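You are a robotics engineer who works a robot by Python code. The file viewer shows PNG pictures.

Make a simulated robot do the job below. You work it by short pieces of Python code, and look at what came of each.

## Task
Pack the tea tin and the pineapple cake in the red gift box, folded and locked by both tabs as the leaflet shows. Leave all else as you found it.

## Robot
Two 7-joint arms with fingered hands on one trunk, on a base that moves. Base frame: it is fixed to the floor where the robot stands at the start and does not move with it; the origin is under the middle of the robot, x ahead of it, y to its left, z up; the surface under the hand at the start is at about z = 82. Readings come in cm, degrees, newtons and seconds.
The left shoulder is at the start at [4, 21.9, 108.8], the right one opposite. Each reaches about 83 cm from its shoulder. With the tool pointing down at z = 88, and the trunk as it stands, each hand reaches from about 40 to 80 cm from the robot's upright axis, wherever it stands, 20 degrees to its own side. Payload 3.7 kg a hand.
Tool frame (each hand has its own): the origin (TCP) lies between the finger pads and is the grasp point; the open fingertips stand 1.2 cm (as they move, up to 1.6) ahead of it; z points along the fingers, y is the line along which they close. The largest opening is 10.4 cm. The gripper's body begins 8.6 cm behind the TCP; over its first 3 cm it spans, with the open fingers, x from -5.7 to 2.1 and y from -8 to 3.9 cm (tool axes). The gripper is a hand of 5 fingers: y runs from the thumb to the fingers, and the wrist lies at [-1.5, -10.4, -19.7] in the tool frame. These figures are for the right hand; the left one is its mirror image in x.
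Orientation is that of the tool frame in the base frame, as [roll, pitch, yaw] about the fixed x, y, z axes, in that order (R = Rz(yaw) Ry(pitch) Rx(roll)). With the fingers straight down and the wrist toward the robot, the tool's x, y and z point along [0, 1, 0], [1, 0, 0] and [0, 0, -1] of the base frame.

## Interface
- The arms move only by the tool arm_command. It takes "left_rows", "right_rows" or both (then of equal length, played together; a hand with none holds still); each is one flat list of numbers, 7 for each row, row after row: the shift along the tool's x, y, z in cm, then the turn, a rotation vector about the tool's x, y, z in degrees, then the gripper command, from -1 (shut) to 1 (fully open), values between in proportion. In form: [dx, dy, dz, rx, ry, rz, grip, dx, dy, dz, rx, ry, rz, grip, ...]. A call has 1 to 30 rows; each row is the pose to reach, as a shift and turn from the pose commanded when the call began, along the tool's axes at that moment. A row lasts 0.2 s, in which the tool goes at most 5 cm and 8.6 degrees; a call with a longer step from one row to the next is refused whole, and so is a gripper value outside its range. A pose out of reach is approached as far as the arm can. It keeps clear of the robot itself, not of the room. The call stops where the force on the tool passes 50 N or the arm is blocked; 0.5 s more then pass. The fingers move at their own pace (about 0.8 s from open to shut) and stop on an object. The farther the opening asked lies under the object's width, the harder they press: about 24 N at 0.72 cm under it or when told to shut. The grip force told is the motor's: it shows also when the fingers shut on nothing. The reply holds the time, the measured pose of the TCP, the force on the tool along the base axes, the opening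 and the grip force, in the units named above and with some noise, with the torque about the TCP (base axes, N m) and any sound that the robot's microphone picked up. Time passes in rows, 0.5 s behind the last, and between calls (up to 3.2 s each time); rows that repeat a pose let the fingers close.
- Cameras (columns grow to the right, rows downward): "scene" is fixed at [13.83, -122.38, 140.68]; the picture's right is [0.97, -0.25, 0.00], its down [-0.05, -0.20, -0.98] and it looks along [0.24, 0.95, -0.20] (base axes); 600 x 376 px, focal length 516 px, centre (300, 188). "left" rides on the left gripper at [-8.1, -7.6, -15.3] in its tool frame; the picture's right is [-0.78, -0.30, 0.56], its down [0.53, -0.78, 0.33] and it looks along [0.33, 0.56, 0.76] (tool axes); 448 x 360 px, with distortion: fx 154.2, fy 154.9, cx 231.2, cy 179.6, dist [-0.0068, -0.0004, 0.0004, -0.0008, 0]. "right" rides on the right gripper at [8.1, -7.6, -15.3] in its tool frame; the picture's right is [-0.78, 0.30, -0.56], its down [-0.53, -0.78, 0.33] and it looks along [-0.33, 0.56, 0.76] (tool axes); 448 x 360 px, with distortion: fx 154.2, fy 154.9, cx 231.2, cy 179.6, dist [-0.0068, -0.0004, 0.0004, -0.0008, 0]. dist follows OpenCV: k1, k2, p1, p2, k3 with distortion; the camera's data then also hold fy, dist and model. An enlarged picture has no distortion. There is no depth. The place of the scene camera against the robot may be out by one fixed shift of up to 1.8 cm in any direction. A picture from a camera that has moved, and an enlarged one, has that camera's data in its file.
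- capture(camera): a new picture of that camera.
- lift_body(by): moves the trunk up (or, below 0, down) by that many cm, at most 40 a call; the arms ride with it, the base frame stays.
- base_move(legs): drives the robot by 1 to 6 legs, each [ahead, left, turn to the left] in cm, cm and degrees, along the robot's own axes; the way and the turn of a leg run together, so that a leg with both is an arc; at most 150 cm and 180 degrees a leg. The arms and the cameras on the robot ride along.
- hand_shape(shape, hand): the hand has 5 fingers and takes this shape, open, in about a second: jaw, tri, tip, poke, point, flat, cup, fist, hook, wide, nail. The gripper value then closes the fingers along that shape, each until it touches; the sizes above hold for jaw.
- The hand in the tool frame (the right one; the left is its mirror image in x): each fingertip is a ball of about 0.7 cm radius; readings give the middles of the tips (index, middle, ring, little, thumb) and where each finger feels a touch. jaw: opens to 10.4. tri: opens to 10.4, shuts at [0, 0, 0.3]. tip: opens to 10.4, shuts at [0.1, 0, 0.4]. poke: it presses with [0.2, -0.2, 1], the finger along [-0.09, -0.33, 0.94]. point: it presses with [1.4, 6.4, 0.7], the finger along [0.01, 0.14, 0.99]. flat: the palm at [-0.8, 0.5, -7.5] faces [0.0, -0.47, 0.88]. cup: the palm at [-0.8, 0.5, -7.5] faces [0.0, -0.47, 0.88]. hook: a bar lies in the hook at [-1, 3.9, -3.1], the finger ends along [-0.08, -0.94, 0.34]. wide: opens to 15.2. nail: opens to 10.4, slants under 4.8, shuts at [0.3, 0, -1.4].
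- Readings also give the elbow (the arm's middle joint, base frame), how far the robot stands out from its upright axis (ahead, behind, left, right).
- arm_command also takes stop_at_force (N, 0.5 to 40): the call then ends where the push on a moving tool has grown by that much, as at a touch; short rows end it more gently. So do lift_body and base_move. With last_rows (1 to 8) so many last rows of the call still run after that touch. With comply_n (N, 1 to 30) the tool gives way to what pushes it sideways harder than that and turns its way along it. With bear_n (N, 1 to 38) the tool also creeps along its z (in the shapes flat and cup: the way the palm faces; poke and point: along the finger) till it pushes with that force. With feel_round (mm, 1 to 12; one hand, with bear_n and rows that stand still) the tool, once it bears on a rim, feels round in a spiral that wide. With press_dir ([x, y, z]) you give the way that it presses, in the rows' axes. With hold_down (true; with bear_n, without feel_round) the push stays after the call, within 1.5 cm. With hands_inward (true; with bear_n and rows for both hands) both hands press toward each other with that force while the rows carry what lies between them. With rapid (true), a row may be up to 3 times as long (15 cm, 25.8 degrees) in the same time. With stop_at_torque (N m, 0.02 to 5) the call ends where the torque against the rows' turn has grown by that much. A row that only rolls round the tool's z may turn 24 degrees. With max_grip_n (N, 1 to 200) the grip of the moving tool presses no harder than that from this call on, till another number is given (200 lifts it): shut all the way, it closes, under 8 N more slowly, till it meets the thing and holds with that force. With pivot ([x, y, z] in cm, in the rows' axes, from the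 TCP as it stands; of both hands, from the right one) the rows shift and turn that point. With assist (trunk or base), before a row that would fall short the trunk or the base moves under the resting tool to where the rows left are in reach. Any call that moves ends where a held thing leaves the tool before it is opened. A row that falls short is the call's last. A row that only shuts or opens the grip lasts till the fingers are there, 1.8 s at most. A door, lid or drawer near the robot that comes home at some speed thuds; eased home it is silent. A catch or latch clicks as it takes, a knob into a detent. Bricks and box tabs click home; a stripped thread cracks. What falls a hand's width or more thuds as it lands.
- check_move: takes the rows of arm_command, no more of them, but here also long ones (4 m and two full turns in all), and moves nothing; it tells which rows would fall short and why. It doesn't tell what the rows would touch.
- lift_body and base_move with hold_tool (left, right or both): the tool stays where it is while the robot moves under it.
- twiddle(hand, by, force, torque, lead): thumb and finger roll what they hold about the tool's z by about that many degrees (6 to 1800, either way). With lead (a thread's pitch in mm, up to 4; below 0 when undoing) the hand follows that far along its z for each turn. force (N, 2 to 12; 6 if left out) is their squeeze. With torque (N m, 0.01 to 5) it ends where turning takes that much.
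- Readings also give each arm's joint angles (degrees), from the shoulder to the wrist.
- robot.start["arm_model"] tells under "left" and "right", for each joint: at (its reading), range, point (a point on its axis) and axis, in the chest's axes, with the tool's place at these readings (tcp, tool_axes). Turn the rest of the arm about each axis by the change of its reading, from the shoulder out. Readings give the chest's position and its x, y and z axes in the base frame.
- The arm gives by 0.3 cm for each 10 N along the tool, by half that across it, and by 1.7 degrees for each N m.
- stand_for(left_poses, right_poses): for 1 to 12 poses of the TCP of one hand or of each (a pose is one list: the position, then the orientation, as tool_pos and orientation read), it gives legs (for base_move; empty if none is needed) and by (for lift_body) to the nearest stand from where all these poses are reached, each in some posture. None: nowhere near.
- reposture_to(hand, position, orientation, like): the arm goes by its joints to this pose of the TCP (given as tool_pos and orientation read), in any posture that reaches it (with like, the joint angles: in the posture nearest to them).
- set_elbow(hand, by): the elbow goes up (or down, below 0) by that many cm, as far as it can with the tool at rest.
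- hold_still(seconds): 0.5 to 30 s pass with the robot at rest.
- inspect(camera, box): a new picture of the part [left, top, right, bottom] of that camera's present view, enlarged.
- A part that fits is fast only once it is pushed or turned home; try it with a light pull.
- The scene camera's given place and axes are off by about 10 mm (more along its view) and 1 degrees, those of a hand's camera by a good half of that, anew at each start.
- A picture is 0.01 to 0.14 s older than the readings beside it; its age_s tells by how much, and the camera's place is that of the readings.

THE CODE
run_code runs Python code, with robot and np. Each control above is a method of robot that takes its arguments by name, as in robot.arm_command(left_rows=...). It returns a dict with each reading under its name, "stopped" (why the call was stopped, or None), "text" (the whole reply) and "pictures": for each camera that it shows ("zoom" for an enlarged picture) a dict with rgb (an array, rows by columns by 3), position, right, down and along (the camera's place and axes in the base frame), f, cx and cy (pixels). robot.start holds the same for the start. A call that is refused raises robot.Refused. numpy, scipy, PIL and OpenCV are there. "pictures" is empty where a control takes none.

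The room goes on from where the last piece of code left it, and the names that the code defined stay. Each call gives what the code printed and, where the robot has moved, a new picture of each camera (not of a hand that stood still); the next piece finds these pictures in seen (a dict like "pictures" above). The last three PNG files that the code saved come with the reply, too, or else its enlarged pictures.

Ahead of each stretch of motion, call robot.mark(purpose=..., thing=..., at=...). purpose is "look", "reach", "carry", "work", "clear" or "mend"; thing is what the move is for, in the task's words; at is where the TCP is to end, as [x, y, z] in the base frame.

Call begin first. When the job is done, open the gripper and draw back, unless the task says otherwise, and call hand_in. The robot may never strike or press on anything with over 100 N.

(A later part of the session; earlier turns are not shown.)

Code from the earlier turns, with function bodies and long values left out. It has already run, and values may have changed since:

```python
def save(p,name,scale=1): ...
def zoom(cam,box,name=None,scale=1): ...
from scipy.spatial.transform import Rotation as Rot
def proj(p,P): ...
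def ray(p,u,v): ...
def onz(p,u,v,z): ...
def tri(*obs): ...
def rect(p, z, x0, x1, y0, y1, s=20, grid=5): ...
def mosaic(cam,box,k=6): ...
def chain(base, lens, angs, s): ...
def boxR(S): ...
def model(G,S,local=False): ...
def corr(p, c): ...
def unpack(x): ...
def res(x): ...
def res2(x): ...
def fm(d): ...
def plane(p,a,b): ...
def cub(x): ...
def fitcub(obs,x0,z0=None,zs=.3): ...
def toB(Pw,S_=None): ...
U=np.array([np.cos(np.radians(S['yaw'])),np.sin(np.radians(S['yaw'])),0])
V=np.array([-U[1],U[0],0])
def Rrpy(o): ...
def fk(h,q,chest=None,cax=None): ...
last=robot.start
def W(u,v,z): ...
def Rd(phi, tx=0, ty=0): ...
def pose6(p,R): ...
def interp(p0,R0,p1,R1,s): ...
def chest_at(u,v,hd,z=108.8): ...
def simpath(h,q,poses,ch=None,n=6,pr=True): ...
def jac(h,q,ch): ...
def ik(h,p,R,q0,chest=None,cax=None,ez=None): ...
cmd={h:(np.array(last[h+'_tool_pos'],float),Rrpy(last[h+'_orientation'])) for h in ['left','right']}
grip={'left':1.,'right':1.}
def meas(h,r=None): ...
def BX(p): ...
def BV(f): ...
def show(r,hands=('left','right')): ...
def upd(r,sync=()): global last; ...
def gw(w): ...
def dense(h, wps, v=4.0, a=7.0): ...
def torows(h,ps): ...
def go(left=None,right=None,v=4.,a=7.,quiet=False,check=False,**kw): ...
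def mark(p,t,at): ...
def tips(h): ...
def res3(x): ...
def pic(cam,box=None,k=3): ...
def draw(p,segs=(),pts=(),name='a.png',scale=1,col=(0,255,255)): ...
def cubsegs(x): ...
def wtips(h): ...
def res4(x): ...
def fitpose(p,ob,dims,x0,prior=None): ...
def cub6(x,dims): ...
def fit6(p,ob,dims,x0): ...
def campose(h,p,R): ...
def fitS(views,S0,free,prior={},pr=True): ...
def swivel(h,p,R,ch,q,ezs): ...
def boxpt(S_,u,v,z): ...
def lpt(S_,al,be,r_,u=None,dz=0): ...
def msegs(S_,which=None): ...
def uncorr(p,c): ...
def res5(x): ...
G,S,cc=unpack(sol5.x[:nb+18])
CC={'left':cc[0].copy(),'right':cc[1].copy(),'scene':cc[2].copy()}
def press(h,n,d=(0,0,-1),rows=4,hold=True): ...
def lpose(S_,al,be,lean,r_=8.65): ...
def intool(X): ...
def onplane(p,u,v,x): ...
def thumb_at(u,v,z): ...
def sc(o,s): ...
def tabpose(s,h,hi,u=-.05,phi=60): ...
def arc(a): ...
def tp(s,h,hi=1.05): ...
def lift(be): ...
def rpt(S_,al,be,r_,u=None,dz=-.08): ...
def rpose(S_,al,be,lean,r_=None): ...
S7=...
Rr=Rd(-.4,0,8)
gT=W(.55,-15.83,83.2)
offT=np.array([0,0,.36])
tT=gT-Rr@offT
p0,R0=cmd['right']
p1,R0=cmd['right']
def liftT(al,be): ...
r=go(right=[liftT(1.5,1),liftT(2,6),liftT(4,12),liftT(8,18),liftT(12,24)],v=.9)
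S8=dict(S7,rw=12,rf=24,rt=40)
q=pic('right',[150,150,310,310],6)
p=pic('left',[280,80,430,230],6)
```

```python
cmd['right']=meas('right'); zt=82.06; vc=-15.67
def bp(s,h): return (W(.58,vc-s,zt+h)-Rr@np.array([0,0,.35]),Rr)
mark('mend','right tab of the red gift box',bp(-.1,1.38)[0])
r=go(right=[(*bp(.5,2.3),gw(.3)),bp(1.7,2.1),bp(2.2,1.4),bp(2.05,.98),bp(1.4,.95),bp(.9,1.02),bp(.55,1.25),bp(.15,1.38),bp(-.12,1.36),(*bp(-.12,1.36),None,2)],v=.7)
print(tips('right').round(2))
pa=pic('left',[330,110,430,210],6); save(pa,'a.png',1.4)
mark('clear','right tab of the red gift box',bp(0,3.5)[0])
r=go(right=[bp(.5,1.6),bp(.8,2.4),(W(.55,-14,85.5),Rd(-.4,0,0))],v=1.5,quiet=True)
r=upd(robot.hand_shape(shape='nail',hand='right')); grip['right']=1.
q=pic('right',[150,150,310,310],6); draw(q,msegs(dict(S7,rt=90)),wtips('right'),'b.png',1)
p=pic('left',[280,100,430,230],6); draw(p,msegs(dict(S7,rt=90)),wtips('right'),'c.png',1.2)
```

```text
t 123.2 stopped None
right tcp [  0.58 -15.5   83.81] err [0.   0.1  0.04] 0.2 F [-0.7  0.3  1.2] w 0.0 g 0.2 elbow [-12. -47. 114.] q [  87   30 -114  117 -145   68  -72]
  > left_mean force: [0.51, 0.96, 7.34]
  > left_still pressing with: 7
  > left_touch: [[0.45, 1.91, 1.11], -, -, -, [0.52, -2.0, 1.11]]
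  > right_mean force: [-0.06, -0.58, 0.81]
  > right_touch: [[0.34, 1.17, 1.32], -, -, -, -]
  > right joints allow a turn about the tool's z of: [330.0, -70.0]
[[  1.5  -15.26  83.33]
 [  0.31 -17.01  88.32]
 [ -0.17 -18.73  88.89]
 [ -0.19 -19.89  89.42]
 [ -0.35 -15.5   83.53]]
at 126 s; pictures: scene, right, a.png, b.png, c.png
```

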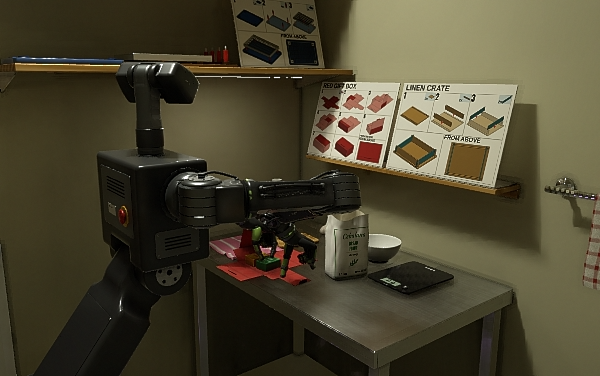

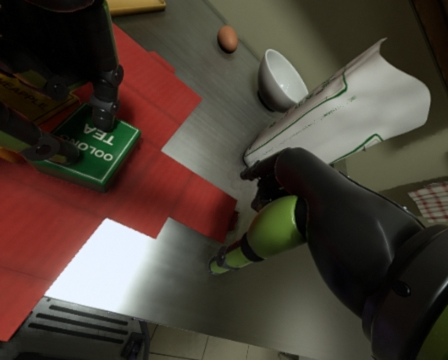

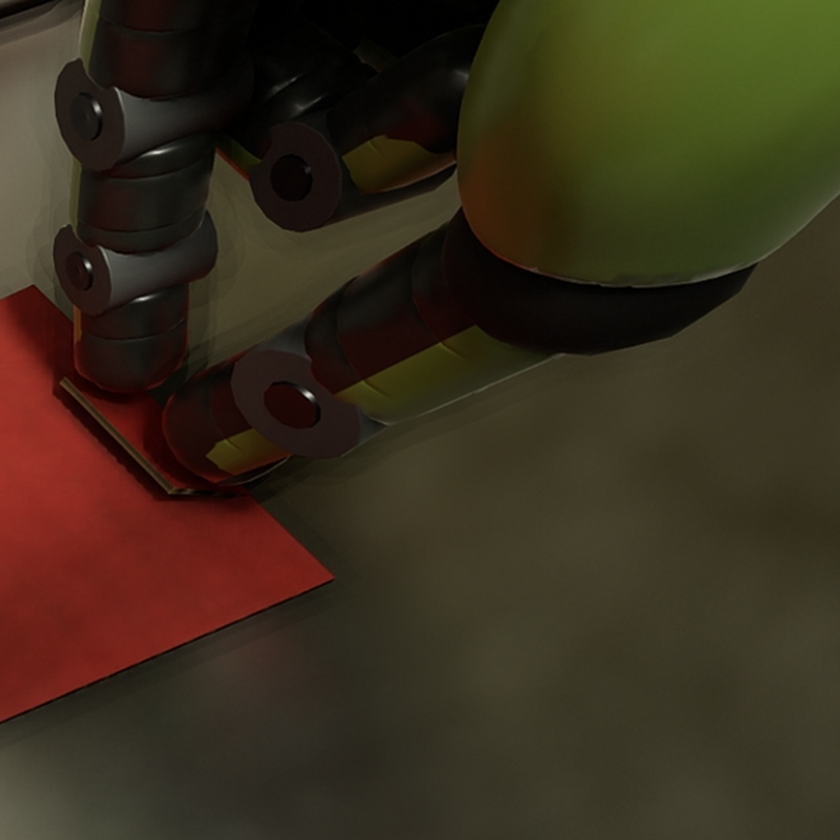

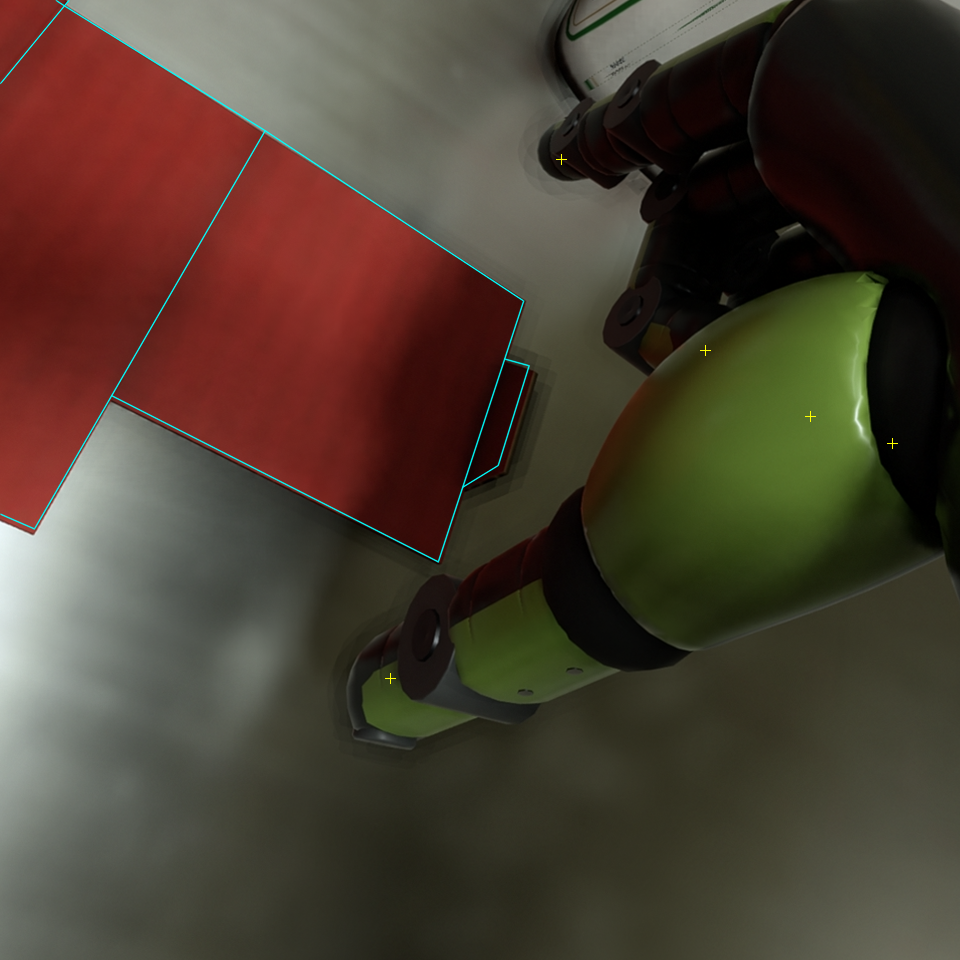

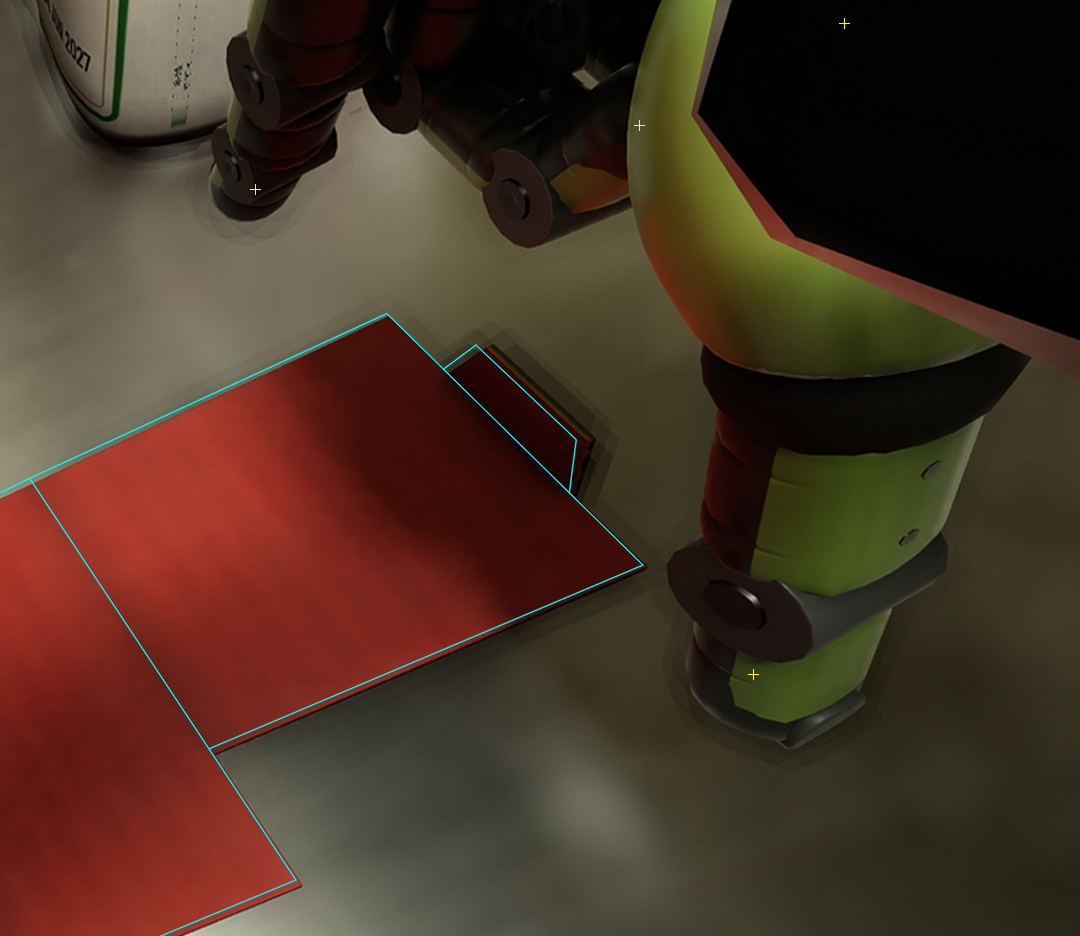

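```python
S8=fitS([(q,dict(RFF=(439,562),RWN=(111,401),RWF=(33,534),RFB=(523,300),RTtB=(531,369),RTtF=(503,470)),1.5),(p,sc(dict(RFF=(647,567),RFB=(388,317),RWN=(214,754),RWF=(302,885),RTtB=(487,349),RTtF=(587,443)),1.2),1.5)],dict(S7),['rt','rf','rw','x','y'])
P8=model(G,S8)
for k in ['RWN','RFF','RFB']: print(k,BX(P8[k]).round(2),end='; ')
rL=5.4; offL=np.array([-.03,0,.35])
def lpose(S_,al,be,lean,r_=None):
    A=np.radians(al+be); o,z=chain(G['b'],[G['hl']],[al,be],r_ or rL); R=Rd(S_['yaw']-23.48,0,-lean)
    return (boxpt(S_,G['n']/2,o+.08*np.sin(A),z-.08*np.cos(A))-R@offL,R)
gL=lpose(S8,S8['lw'],S8['lf'],33); print(BX(gL[0]))
p0,R0=cmd['left']
mark('reach','left flap of the red gift box',gL[0])
go(left=[(p0+[0,0,2],R0),(W(0,3,92),Rd(0,0,-18),gw(8.4)),(W(.5,8,95),Rd(0,0,-24)),(W(.6,14.5,95),Rd(-.4,0,-30)),(gL[0]+V*1.6+[0,0,1.2],gL[1],None,2)],v=3.5)
Rr=Rd(-.4,-1.4,1); tN=W(.52,-12.6,82.45)
mark('reach','right flap of the red gift box',tN)
cmd['right']=meas('right')
go(right=[(W(.52,-13,85),Rr,gw(5.85),3),(tN+[0,0,.5],Rr,None,3),(tN+[0,0,.5],Rr,None,1)]); print(last['right_fingertips'],tips('right').round(2))
q=pic('right',[170,150,310,290],6); draw(q,msegs(S8),wtips('right'),'b.png',1.1)
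p=pic('left',[170,130,448,300],4); draw(p,msegs(S8),wtips('left'),'c.png',1.1)
```

```text
rt=84.12 rf=0.19 rw=0.21 x=40.69 y=35.51 | centre [-0.6   4.23 82.24] turn -0.4 rms 1.2 max 3.0
RWN [-2.68 -8.12 82.25]; RFF [ -2.73 -15.71  82.3 ]; RFB [  3.73 -15.75  82.31]; [ 0.67757752 13.5075413  90.74918552]
t 127.9 stopped None
left tcp [ 0.48 15.34 91.68] err [-0.2   0.23 -0.27] 0.4 F [-0.1  0.9 -0.3] w 8.32 g 0.0 elbow [-35.  33.  94.] q [  8  44   5 117  65 -75  30]
  > left joints allow a turn about the tool's z of: [190.0, -140.0]
t 129.7 stopped None
right tcp [  0.52 -12.82  82.89] err [ 0.   -0.22 -0.06] 0.4 F [ 0.5  0.8 -0.7] w 5.89 g 0.0 elbow [-10. -42. 114.] q [  87   20 -114  112 -142   75  -71]
  > right joints allow a turn about the tool's z of: [290.0, -70.0]
[[0.01, 3.59, -0.63], [-0.87, -0.33, -4.71], [-2.51, -0.73, -5.48], [-3.59, -0.74, -6.16], [0.02, -3.7, -0.7]] [[  4.1  -12.83  83.59]
 [  0.1  -13.77  87.58]
 [ -0.32 -15.42  88.31]
 [ -0.35 -16.52  88.97]
 [ -3.19 -12.8   83.52]]
at 130 s; pictures: scene, right, left, b.png, c.png
```

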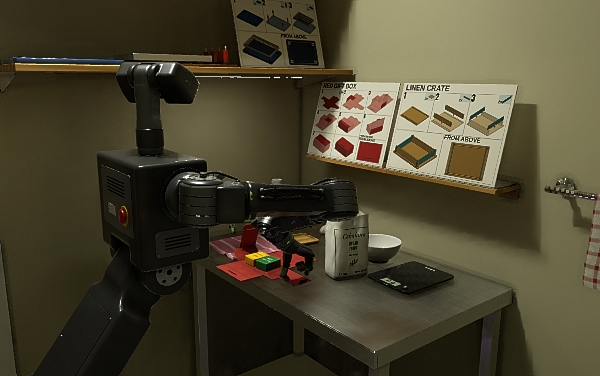

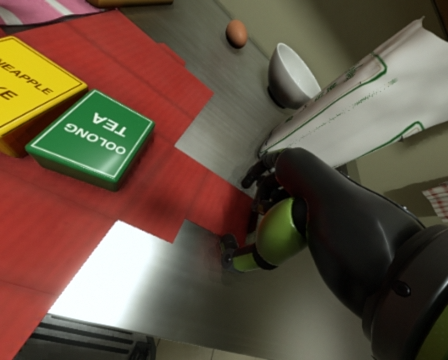

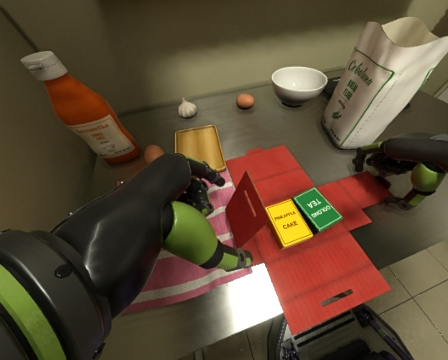

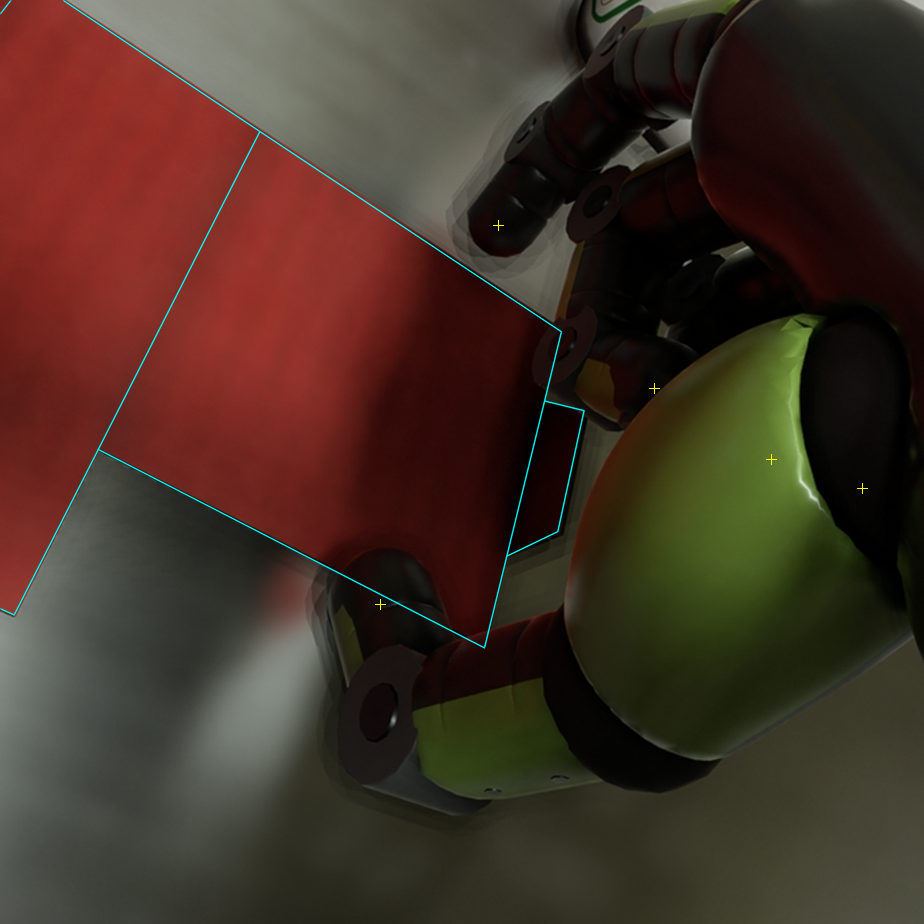

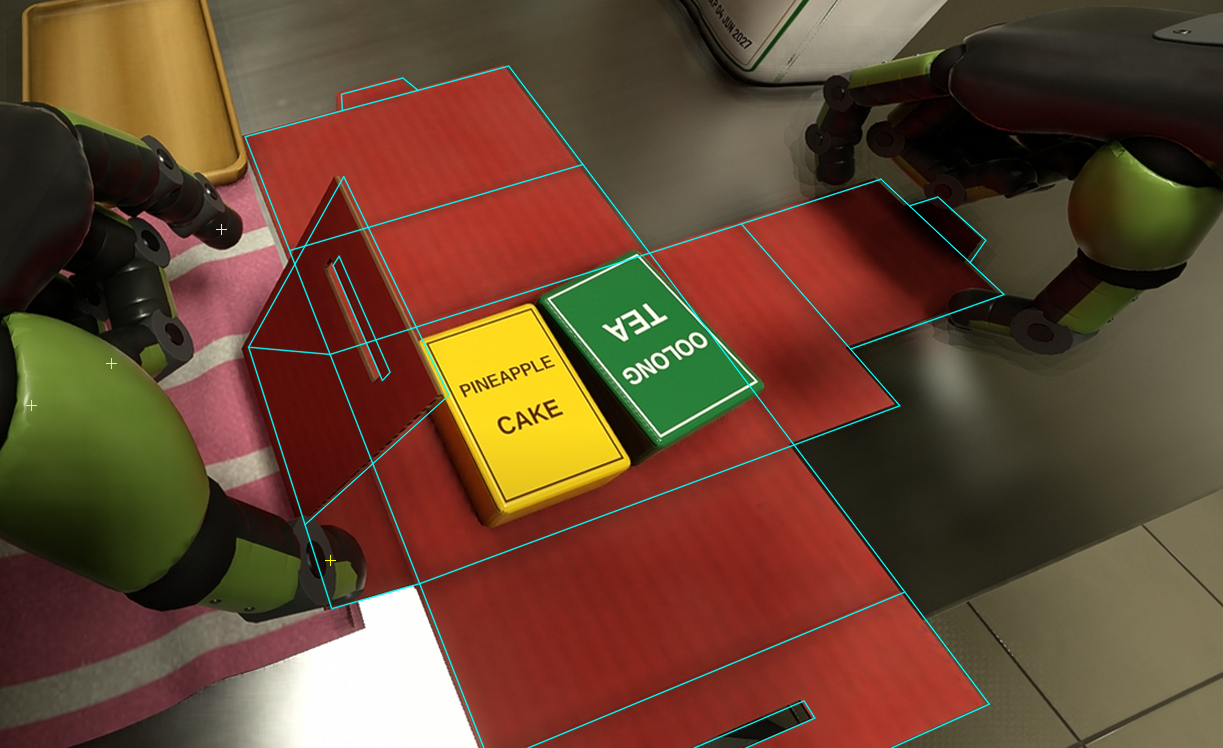

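```python
p0,R0=cmd['right']
go(right=[(p0+U*.04-[0,0,.3],R0,None,1)],quiet=True)
mark('work','right flap of the red gift box',tN)
r=press('right',4,rows=5,hold=False); print(tips('right').round(2))
p0,R0=cmd['right']
r=go(right=[(p0-[0,0,.18],R0,gw(5.3)),(p0-[0,0,.25],R0,-1),(p0-[0,0,.25],R0,-1,2)],max_grip_n=4); print(last['right_fingertips'],tips('right').round(2))
q=pic('right',[170,150,310,290],6); draw(q,msegs(S8),wtips('right'),'b.png',1.1)
p=pic('left',[340,130,448,230],6); save(p,'c.png',1.6)
```

```text
t 131.4 stopped None
right tcp [  0.71 -12.77  82.33] err [0. 0. 0.] 0.0 F [-0.9 -0.3  2.6] w 5.86 g 0.0 elbow [-10. -42. 113.] q [  86   20 -114  112 -143   75  -71]
  > left_mean force: [0.1, -0.12, 0.05]
  > right_mean force: [-0.14, 0.15, 2.56]
  > right_touch: [-, -, -, -, [-0.38, -3.48, 0.17]]
  > right joints allow a turn about the tool's z of: [290.0, -70.0]
[[  4.29 -12.8   83.02]
 [  0.29 -13.74  87.01]
 [ -0.14 -15.39  87.74]
 [ -0.17 -16.48  88.4 ]
 [ -3.   -12.74  82.97]]
t 132.7 stopped None
right tcp [  0.62 -12.68  82.21] err [-0.09  0.09  0.13] 0.1 F [-1.7 -0.2  5.2] w 5.7 g 4.0 elbow [-10. -42. 113.] q [  86   20 -115  111 -143   75  -71]
  > left_mean force: [0.02, -0.33, -0.27]
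  > right_mean force: [-1.79, -0.6, 5.69]
  > right_touch: [[-0.39, 3.13, 0.07], -, -, -, [-0.41, -3.36, 0.05]]
  > right joints allow a turn about the tool's z of: [290.0, -70.0]
[[0.11, 3.34, -0.61], [-0.94, -0.24, -5.47], [-2.49, -0.65, -6.13], [-3.55, -0.68, -6.78], [-0.02, -3.59, -0.87]] [[  3.95 -12.6   82.87]
 [  0.28 -13.73  87.65]
 [ -0.15 -15.29  88.28]
 [ -0.19 -16.36  88.9 ]
 [ -2.99 -12.69  83.02]]
at 133 s; pictures: scene, right, b.png, c.png
```

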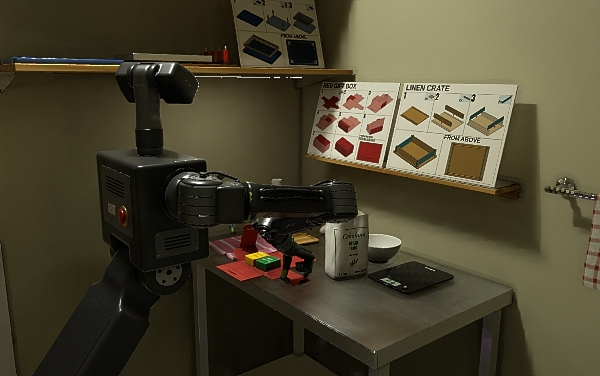

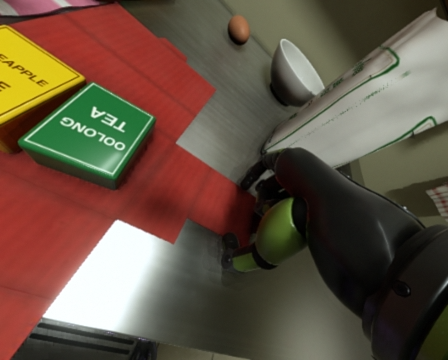

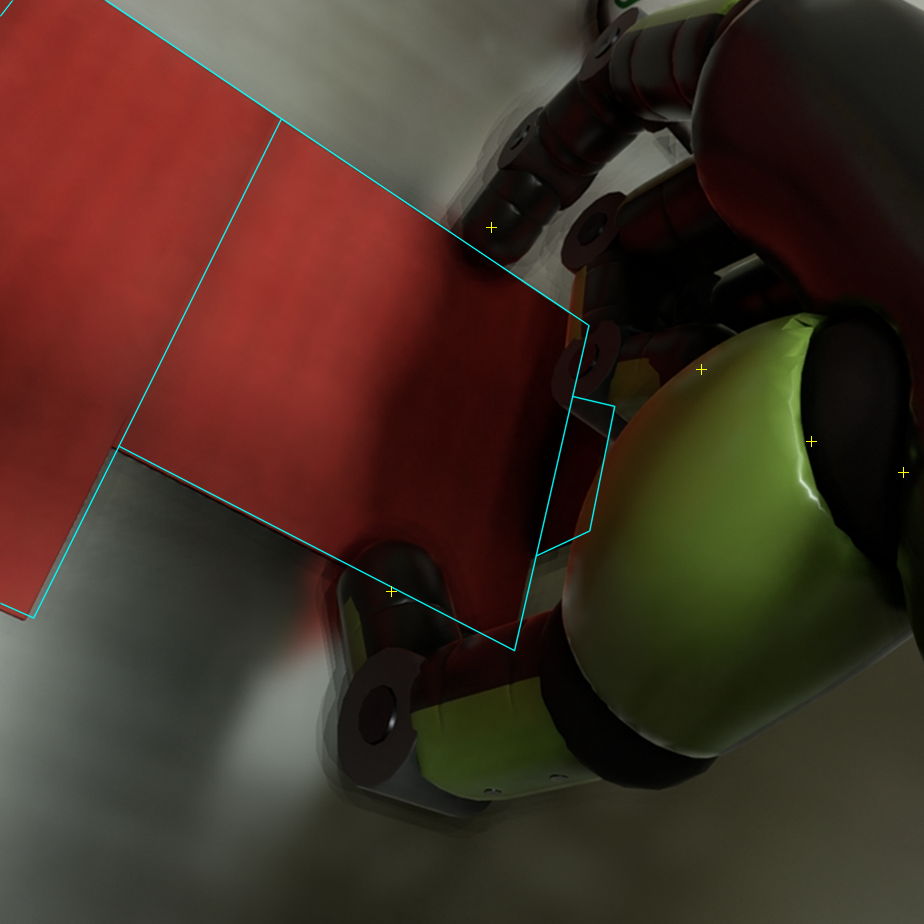

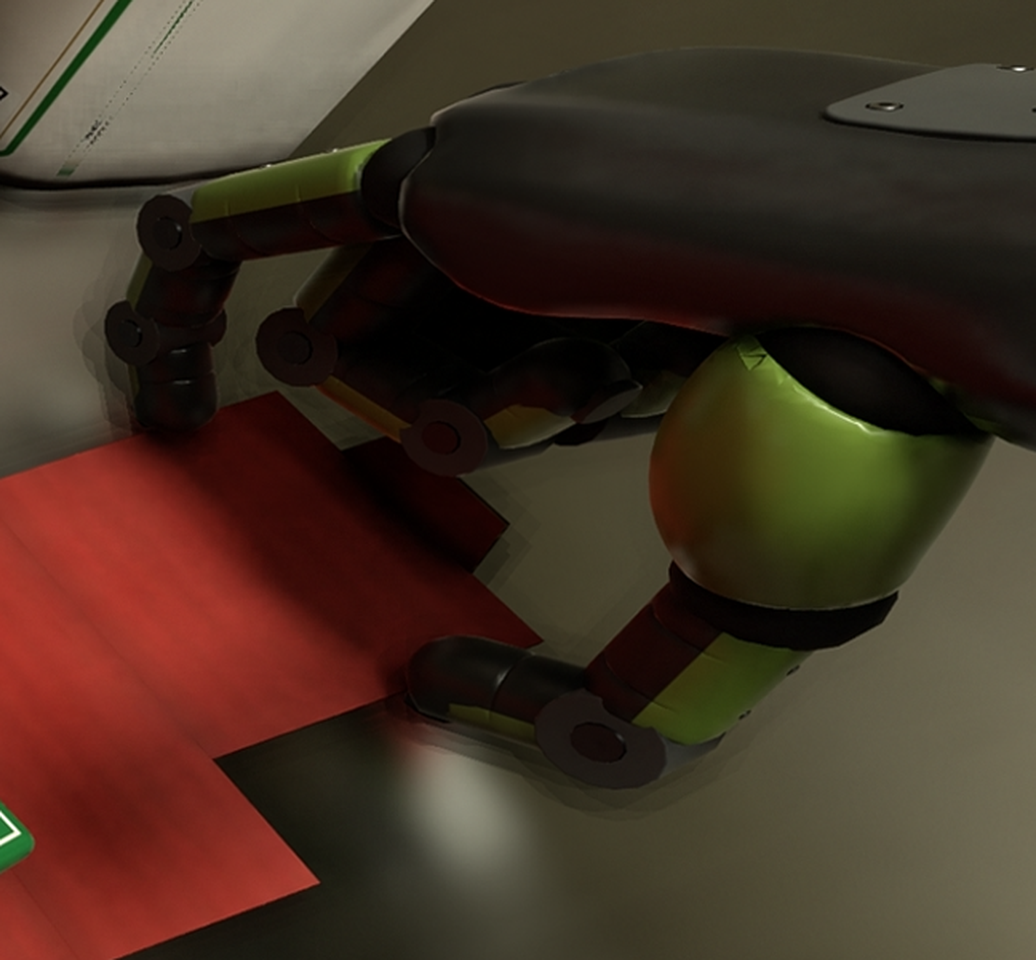

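```python
pr=pic('right',[100,60,380,300],3); pl=pic('left',[80,60,360,300],3); ps=pic('scene',[230,130,470,280],3)
save(pr,'a.png',1); save(pl,'b.png',1); save(ps,'c.png',1)
print(pr['rgb'].shape, ps['rgb'].shape)
print(tips('right').round(2)); print(last['right_width'],last['right_gripper_force'],last['right_touch'])
```

```text
(720, 840, 3) (450, 720, 3)
[[  3.95 -12.6   82.87]
 [  0.28 -13.73  87.65]
 [ -0.15 -15.29  88.28]
 [ -0.19 -16.36  88.9 ]
 [ -2.99 -12.69  83.02]]
5.7 4.0 [[-0.39, 3.13, 0.07], None, None, None, [-0.41, -3.36, 0.05]]
at 133 s; pictures: a.png, b.png, c.png
```

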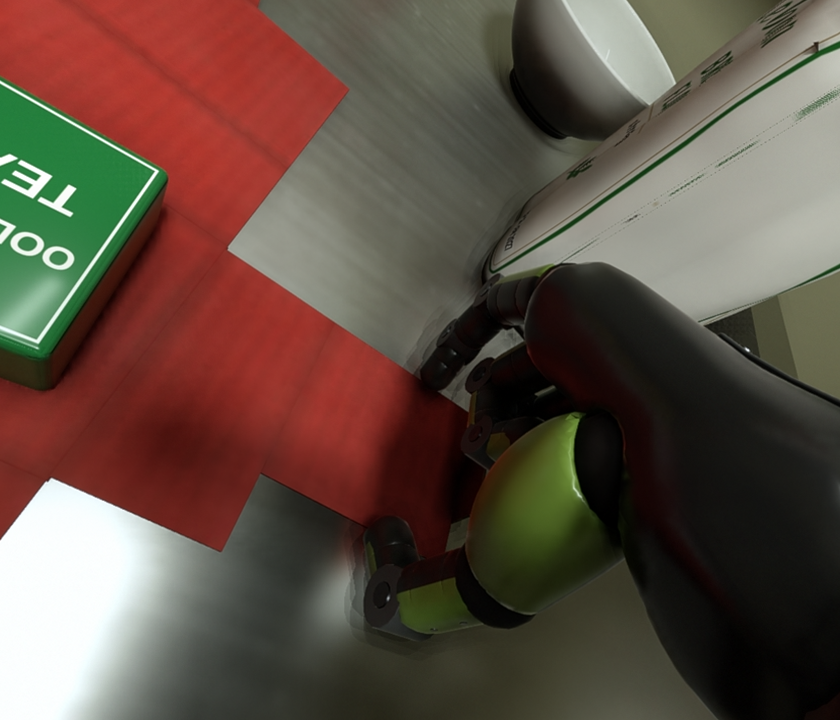

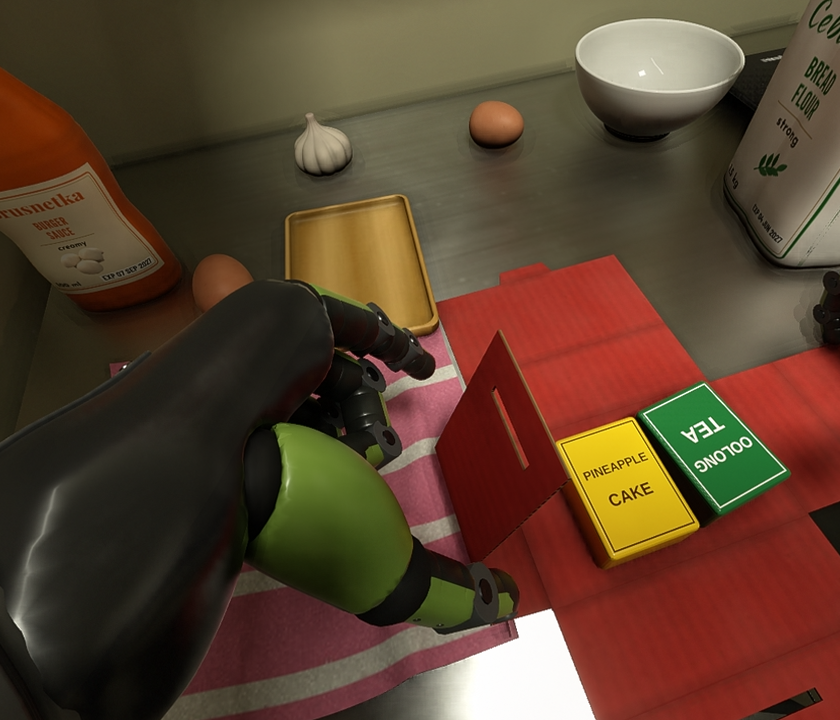

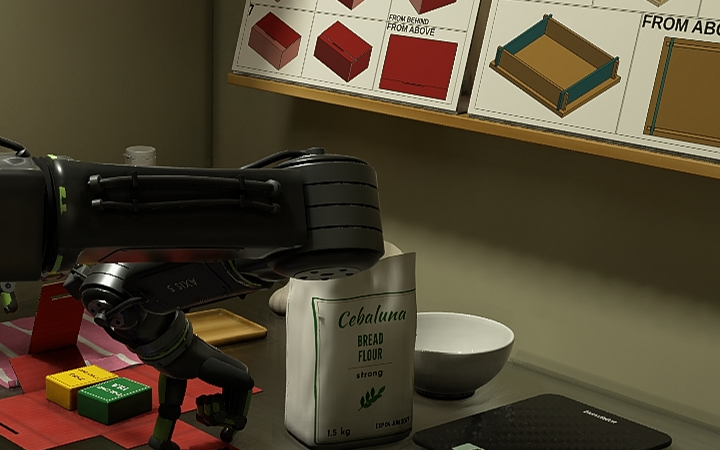

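```python
p,R=meas('right'); cmd['right']=(p,R)
rR=4.55
offR=R.T@(rpt(S8,0,0,rR)-p); print(offR.round(2))
offR=np.array([offR[0],offR[1],offR[2]])
W_=[]
for al,be,ln in [(0.5,4,-2),(1,9,-6),(1.5,14,-11),(2,20,-16),(3,26,-21),(4,32,-26),(5,38,-31)]:
    pp,RR=rpose(S8,al,be,ln); W_.append((pp,RR,None,1)); print(BX(pp).round(2))
go(right=W_,check=True)
```

```text
[-0.01 -0.1   0.06]
[  0.62 -12.67  82.61]
[  0.62 -12.61  83.08]
[  0.62 -12.52  83.55]
[  0.62 -12.36  84.08]
[  0.62 -12.12  84.67]
[  0.62 -11.82  85.22]
[  0.62 -11.46  85.73]
7 rows every row is in reach
right fingertips at the last pose, as now bent (base frame): [[51.0, 23.2, 86.0], [47.0, 23.3, 90.6], [47.1, 22.2, 92.0], [47.3, 21.6, 93.0], [44.6, 20.5, 86.2]]
at 133 s; pictures: scene
```

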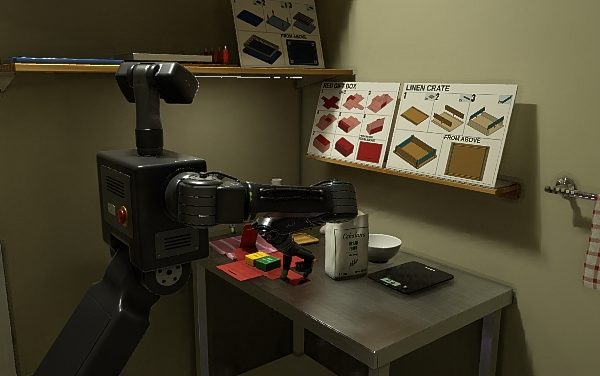

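```python
mark('work','right flap of the red gift box',W_[-1][0])
r=go(right=W_,max_grip_n=4)
print(last['right_width'],last['right_gripper_force'],last['right_touch'])
pr=pic('right',[100,60,380,300],3); pl=pic('left',[200,60,448,300],3)
save(pr,'a.png',1); save(pl,'b.png',1)
```

```text
t 134.7 stopped None
right tcp [  0.66 -11.5   85.43] err [ 0.04 -0.03 -0.3 ] 0.4 F [-0.   0.7 -0.7] w 5.61 g 4.5 elbow [ -9. -29. 116.] q [  91   -3 -116   94 -124   98  -88]
  > right_touch: [[0.1, 3.28, -0.02], -, -, -, [-0.21, -3.21, -0.05]]
  > right joints allow a turn about the tool's z of: [50.0, -70.0]
5.61 4.5 [[0.1, 3.28, -0.02], None, None, None, [-0.21, -3.21, -0.05]]
at 135 s; pictures: scene, right, a.png, b.png
```

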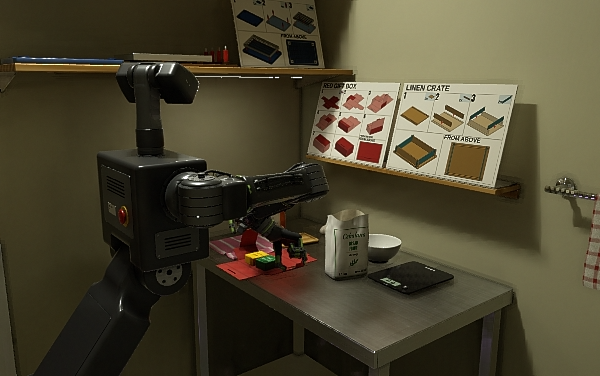

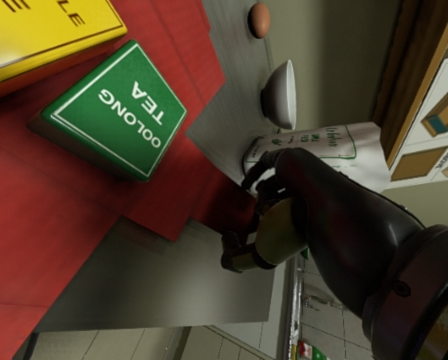

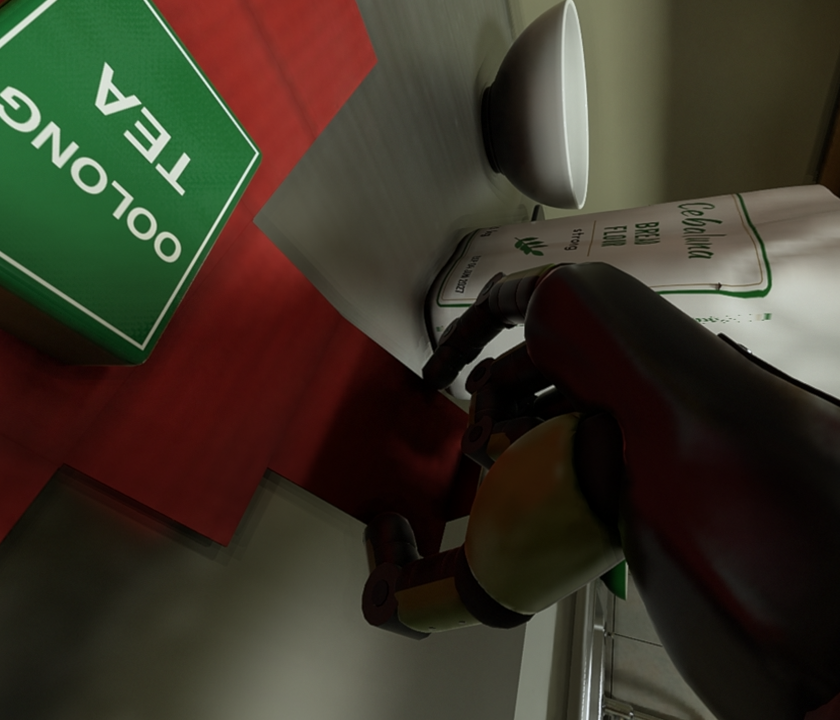

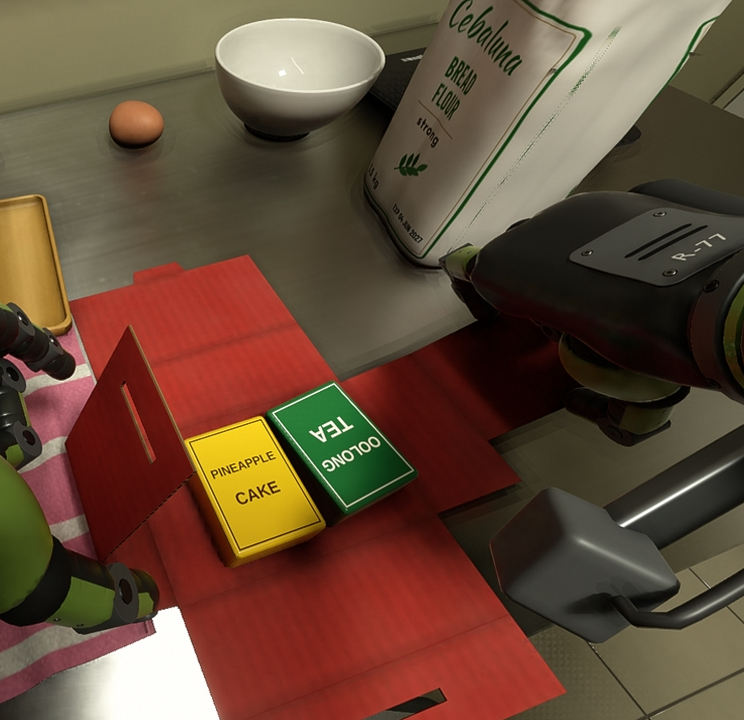

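```python
cmd['right']=meas('right')
S9=dict(S8); S9.update(rw=10,rf=22)
draw(pr,msegs(S9),name='a.png'); draw(pl,msegs(S9),name='b.png')
S9=fitS([(pr,{'FBR':(254,221),'FFR':(64,465),'RWF':(226,546),'RWN':(269,469),'RWB':(337,314)},1),(pl,{'FFR':(437,514),'RWF':(520,483),'RWN':(490,441),'FBR':(341,379)},1.5)],S9,['x','y','yaw','rw'])
p,R=meas('right'); print(BX(p))
for be in (15,20,25,30): print(be,BX(rpt(S9,S9['rw'],be,4.55)).round(2))
```

```text
x=40.48 y=36.23 yaw=23.41 rw=14.11 | centre [-0.5   4.97 82.24] turn -0.1 rms 2.0 max 4.2
[  0.66044898 -11.49728269  85.43      ]
15 [  0.71 -11.26  85.54]
20 [  0.7  -11.06  85.88]
25 [  0.7  -10.83  86.2 ]
30 [  0.7  -10.57  86.5 ]
at 135 s; pictures: a.png, b.png
```

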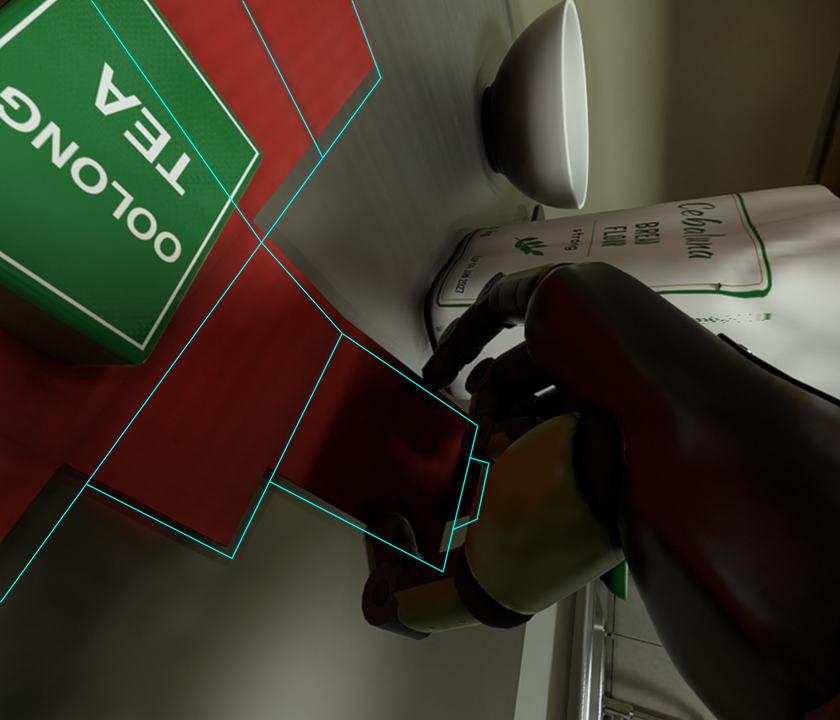

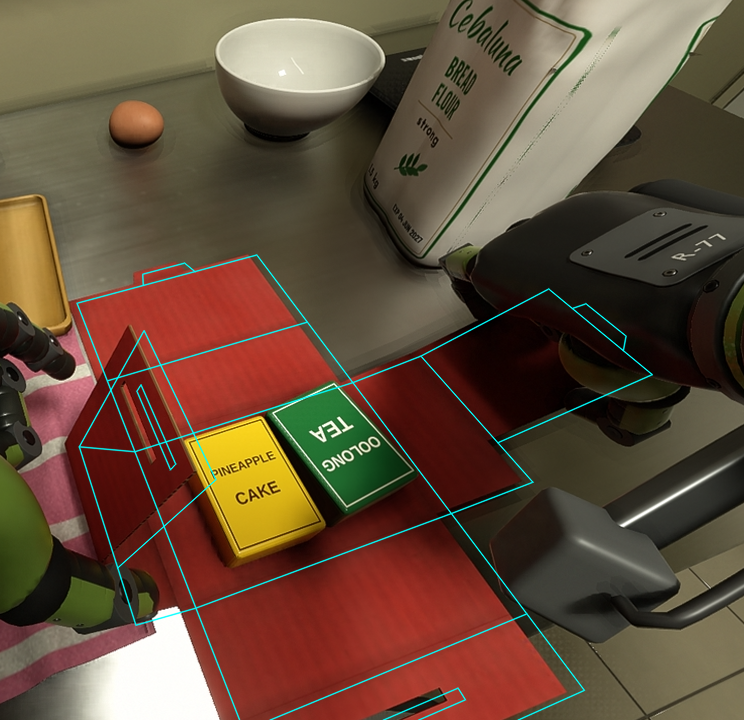

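```python
p,R=meas('right'); cmd['right']=(p,R)
S9['rf']=12
offR=R.T@(rpt(S9,14,12,4.75)-p); print(offR.round(2))
rR=4.75
W_=[]
for al,be,ln in [(16.5,14.5,-26),(19,17,-21),(21,19,-18)]:
    pp,RR=rpose(S9,al,be,ln); W_.append((pp,RR,None,1)); print(BX(pp).round(2))
mark('work','right flap of the red gift box',W_[-1][0])
r=go(right=W_)
r=upd(robot.hand_shape(shape='tip',hand='right')); grip['right']=1; cmd['right']=meas('right'); show(r,['right'])
pr=pic('right',[100,60,380,300],3); pl=pic('left',[200,60,448,300],3)
S10=dict(S9); S10.update(rw=10,rf=10)
draw(pr,msegs(S10),name='a.png'); draw(pl,msegs(S10),name='b.png')
```

```text
[-0.03  0.04  0.06]
[  0.66 -11.25  86.  ]
[  0.66 -10.97  86.55]
[  0.66 -10.72  86.98]
t 135.6 stopped stopped in row 3 (right hand): the held thing left the tool; the commanded pose is now the measured one
right tcp [  0.77 -10.96  86.36] err [0. 0. 0.] 0.0 F [0.2 0.2 0.1] w 4.46 g 0.0 elbow [ -8. -31. 117.] q [  92    2 -113   99 -126   95  -85]
  > right joints allow a turn about the tool's z of: [70.0, -70.0]
  > stopped in row 3 (right hand): the held thing left the tool; the commanded pose is now the measured one
t 136.8 stopped None
right tcp [  0.72 -11.1   86.42] err [0. 0. 0.] 0.0 F [0.2 0.6 0.1] w 9.8 g 0.1 elbow [ -8. -31. 117.] q [  92    2 -113  100 -126   95  -84]
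at 137 s; pictures: scene, right, a.png, b.png
```

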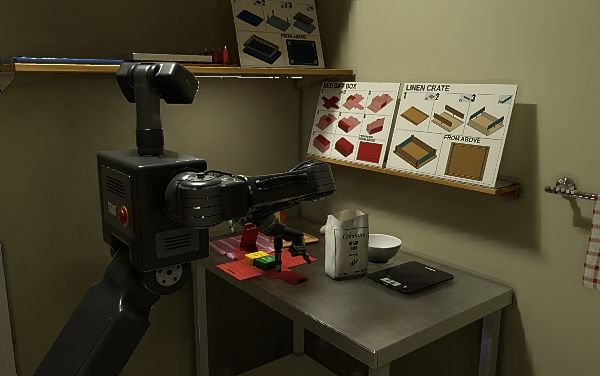

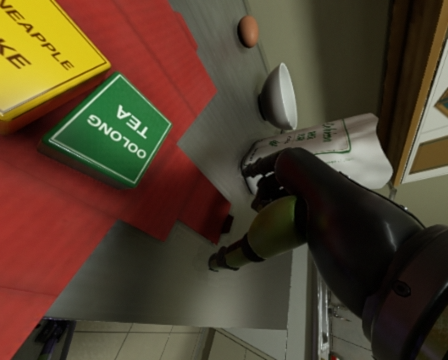

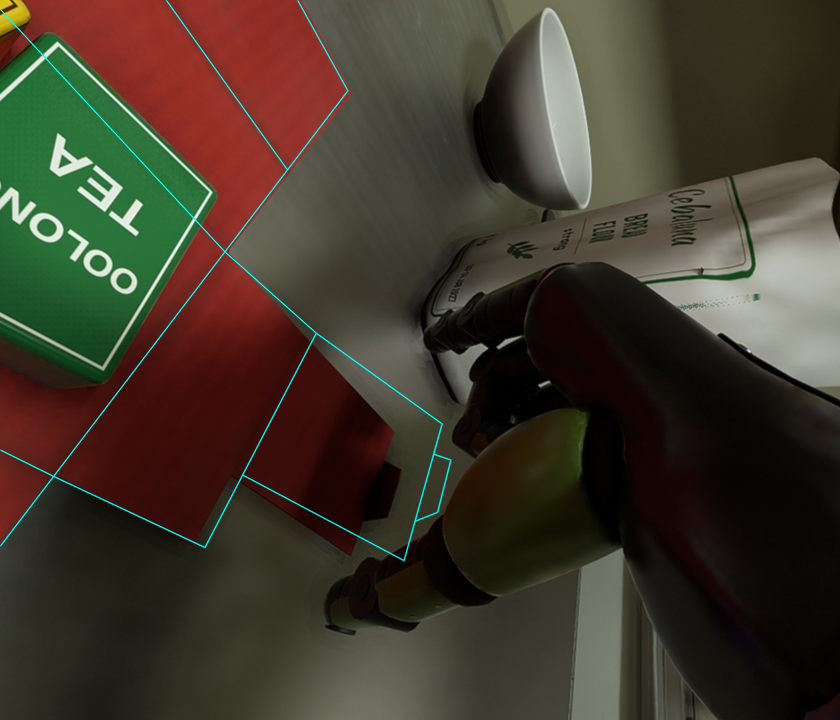

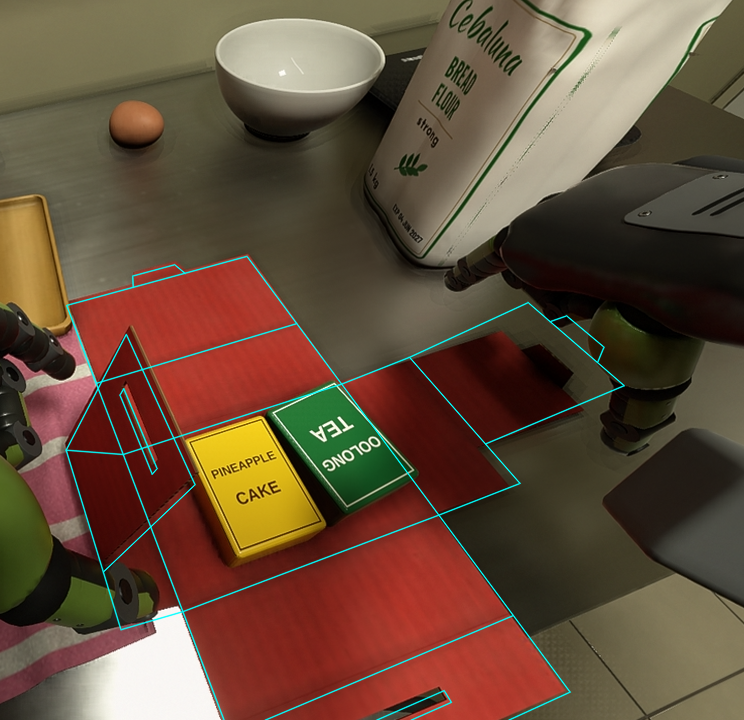

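```python
zr=corr(mosaic('right',[150,150,270,260],2),CC['right']) 
save(zr,'a.png',1); print(zr['rgb'].shape)
S10=fitS([(pr,{'FBR':(225,252),'RWF':(199,538),'RFF':(351,555),'RFB':(394,432),'RTtB':(401,470),'RTtF':(389,516),'LidR':(347,91)},1),(pl,{'FFR':(438,515),'RWF':(512,487),'RFF':(581,411),'RFB':(502,330),'FBR':(341,380),'LidR':(247,256),'LipR':(568,692),'LFB':(131,325)},1.5)],S10,['x','y','yaw','rw','rf','rt','lf'])
draw(pl,msegs(S10),name='b.png')
print(BX(rpt(S10,S10['rw'],S10['rf'],5.15)))
```

```text
(220, 240, 3)
x=40.56 y=36.29 yaw=23.11 rw=4.60 rf=-5.34 rt=68.57 lf=68.99 | centre [-0.41  4.99 82.24] turn -0.4 rms 1.9 max 6.7
[  0.71250884 -12.51067338  82.46770231]
at 137 s; pictures: a.png, b.png
```

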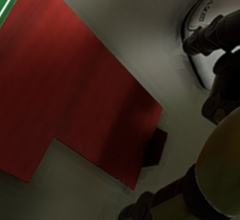

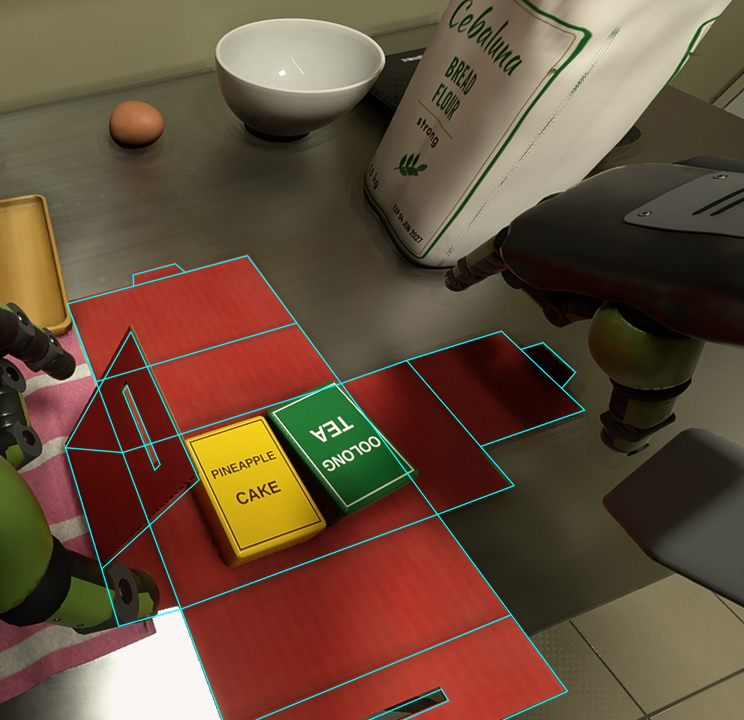

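```python
P_=model(G,S10)
p0=pic('right'); p1=pic('left'); p2=pic('scene')
for p_ in (p0,p1,p2): print({k:proj(p_,P_[k])[0].round(0).tolist() for k in ('FBR','FFR','RWF','RWN','RWB','RFF','RFB','RTtF')})
zr=pic('right',[110,130,250,260],6); zl=pic('left',[300,135,410,245],6); zs=pic('scene',[255,250,320,295],6)
draw(zr,(),[P_[k] for k in ('FBR','FFR','RWF','RWN','RWB','RFF','RFB','RTtF','RTtB')],'a.png'); draw(zl,(),[P_[k] for k in ('FBR','FFR','RWF','RWN','RWB','RFF','RFB','RTtF','RTtB')],'b.png'); draw(zs,(),[],'c.png',2)
print(zr['rgb'].shape,zl['rgb'].shape,zs['rgb'].shape)
```

```text
{'FBR': [175.0, 144.0], 'FFR': [118.0, 218.0], 'RWF': [166.0, 242.0], 'RWN': [178.0, 218.0], 'RWB': [203.0, 172.0], 'RFF': [217.0, 245.0], 'RFB': [231.0, 203.0], 'RTtF': [230.0, 232.0]}
{'FBR': [313.0, 188.0], 'FFR': [345.0, 231.0], 'RWF': [370.0, 222.0], 'RWN': [359.0, 209.0], 'RWB': [335.0, 180.0], 'RFF': [393.0, 197.0], 'RFB': [366.0, 170.0], 'RTtF': [390.0, 184.0]}
{'FBR': [286.0, 268.0], 'FFR': [263.0, 274.0], 'RWF': [272.0, 278.0], 'RWN': [278.0, 276.0], 'RWB': [295.0, 271.0], 'RFF': [293.0, 284.0], 'RFB': [310.0, 279.0], 'RTtF': [300.0, 280.0]}
(780, 840, 3) (660, 660, 3) (270, 390, 3)
at 137 s; pictures: a.png, b.png, c.png
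```

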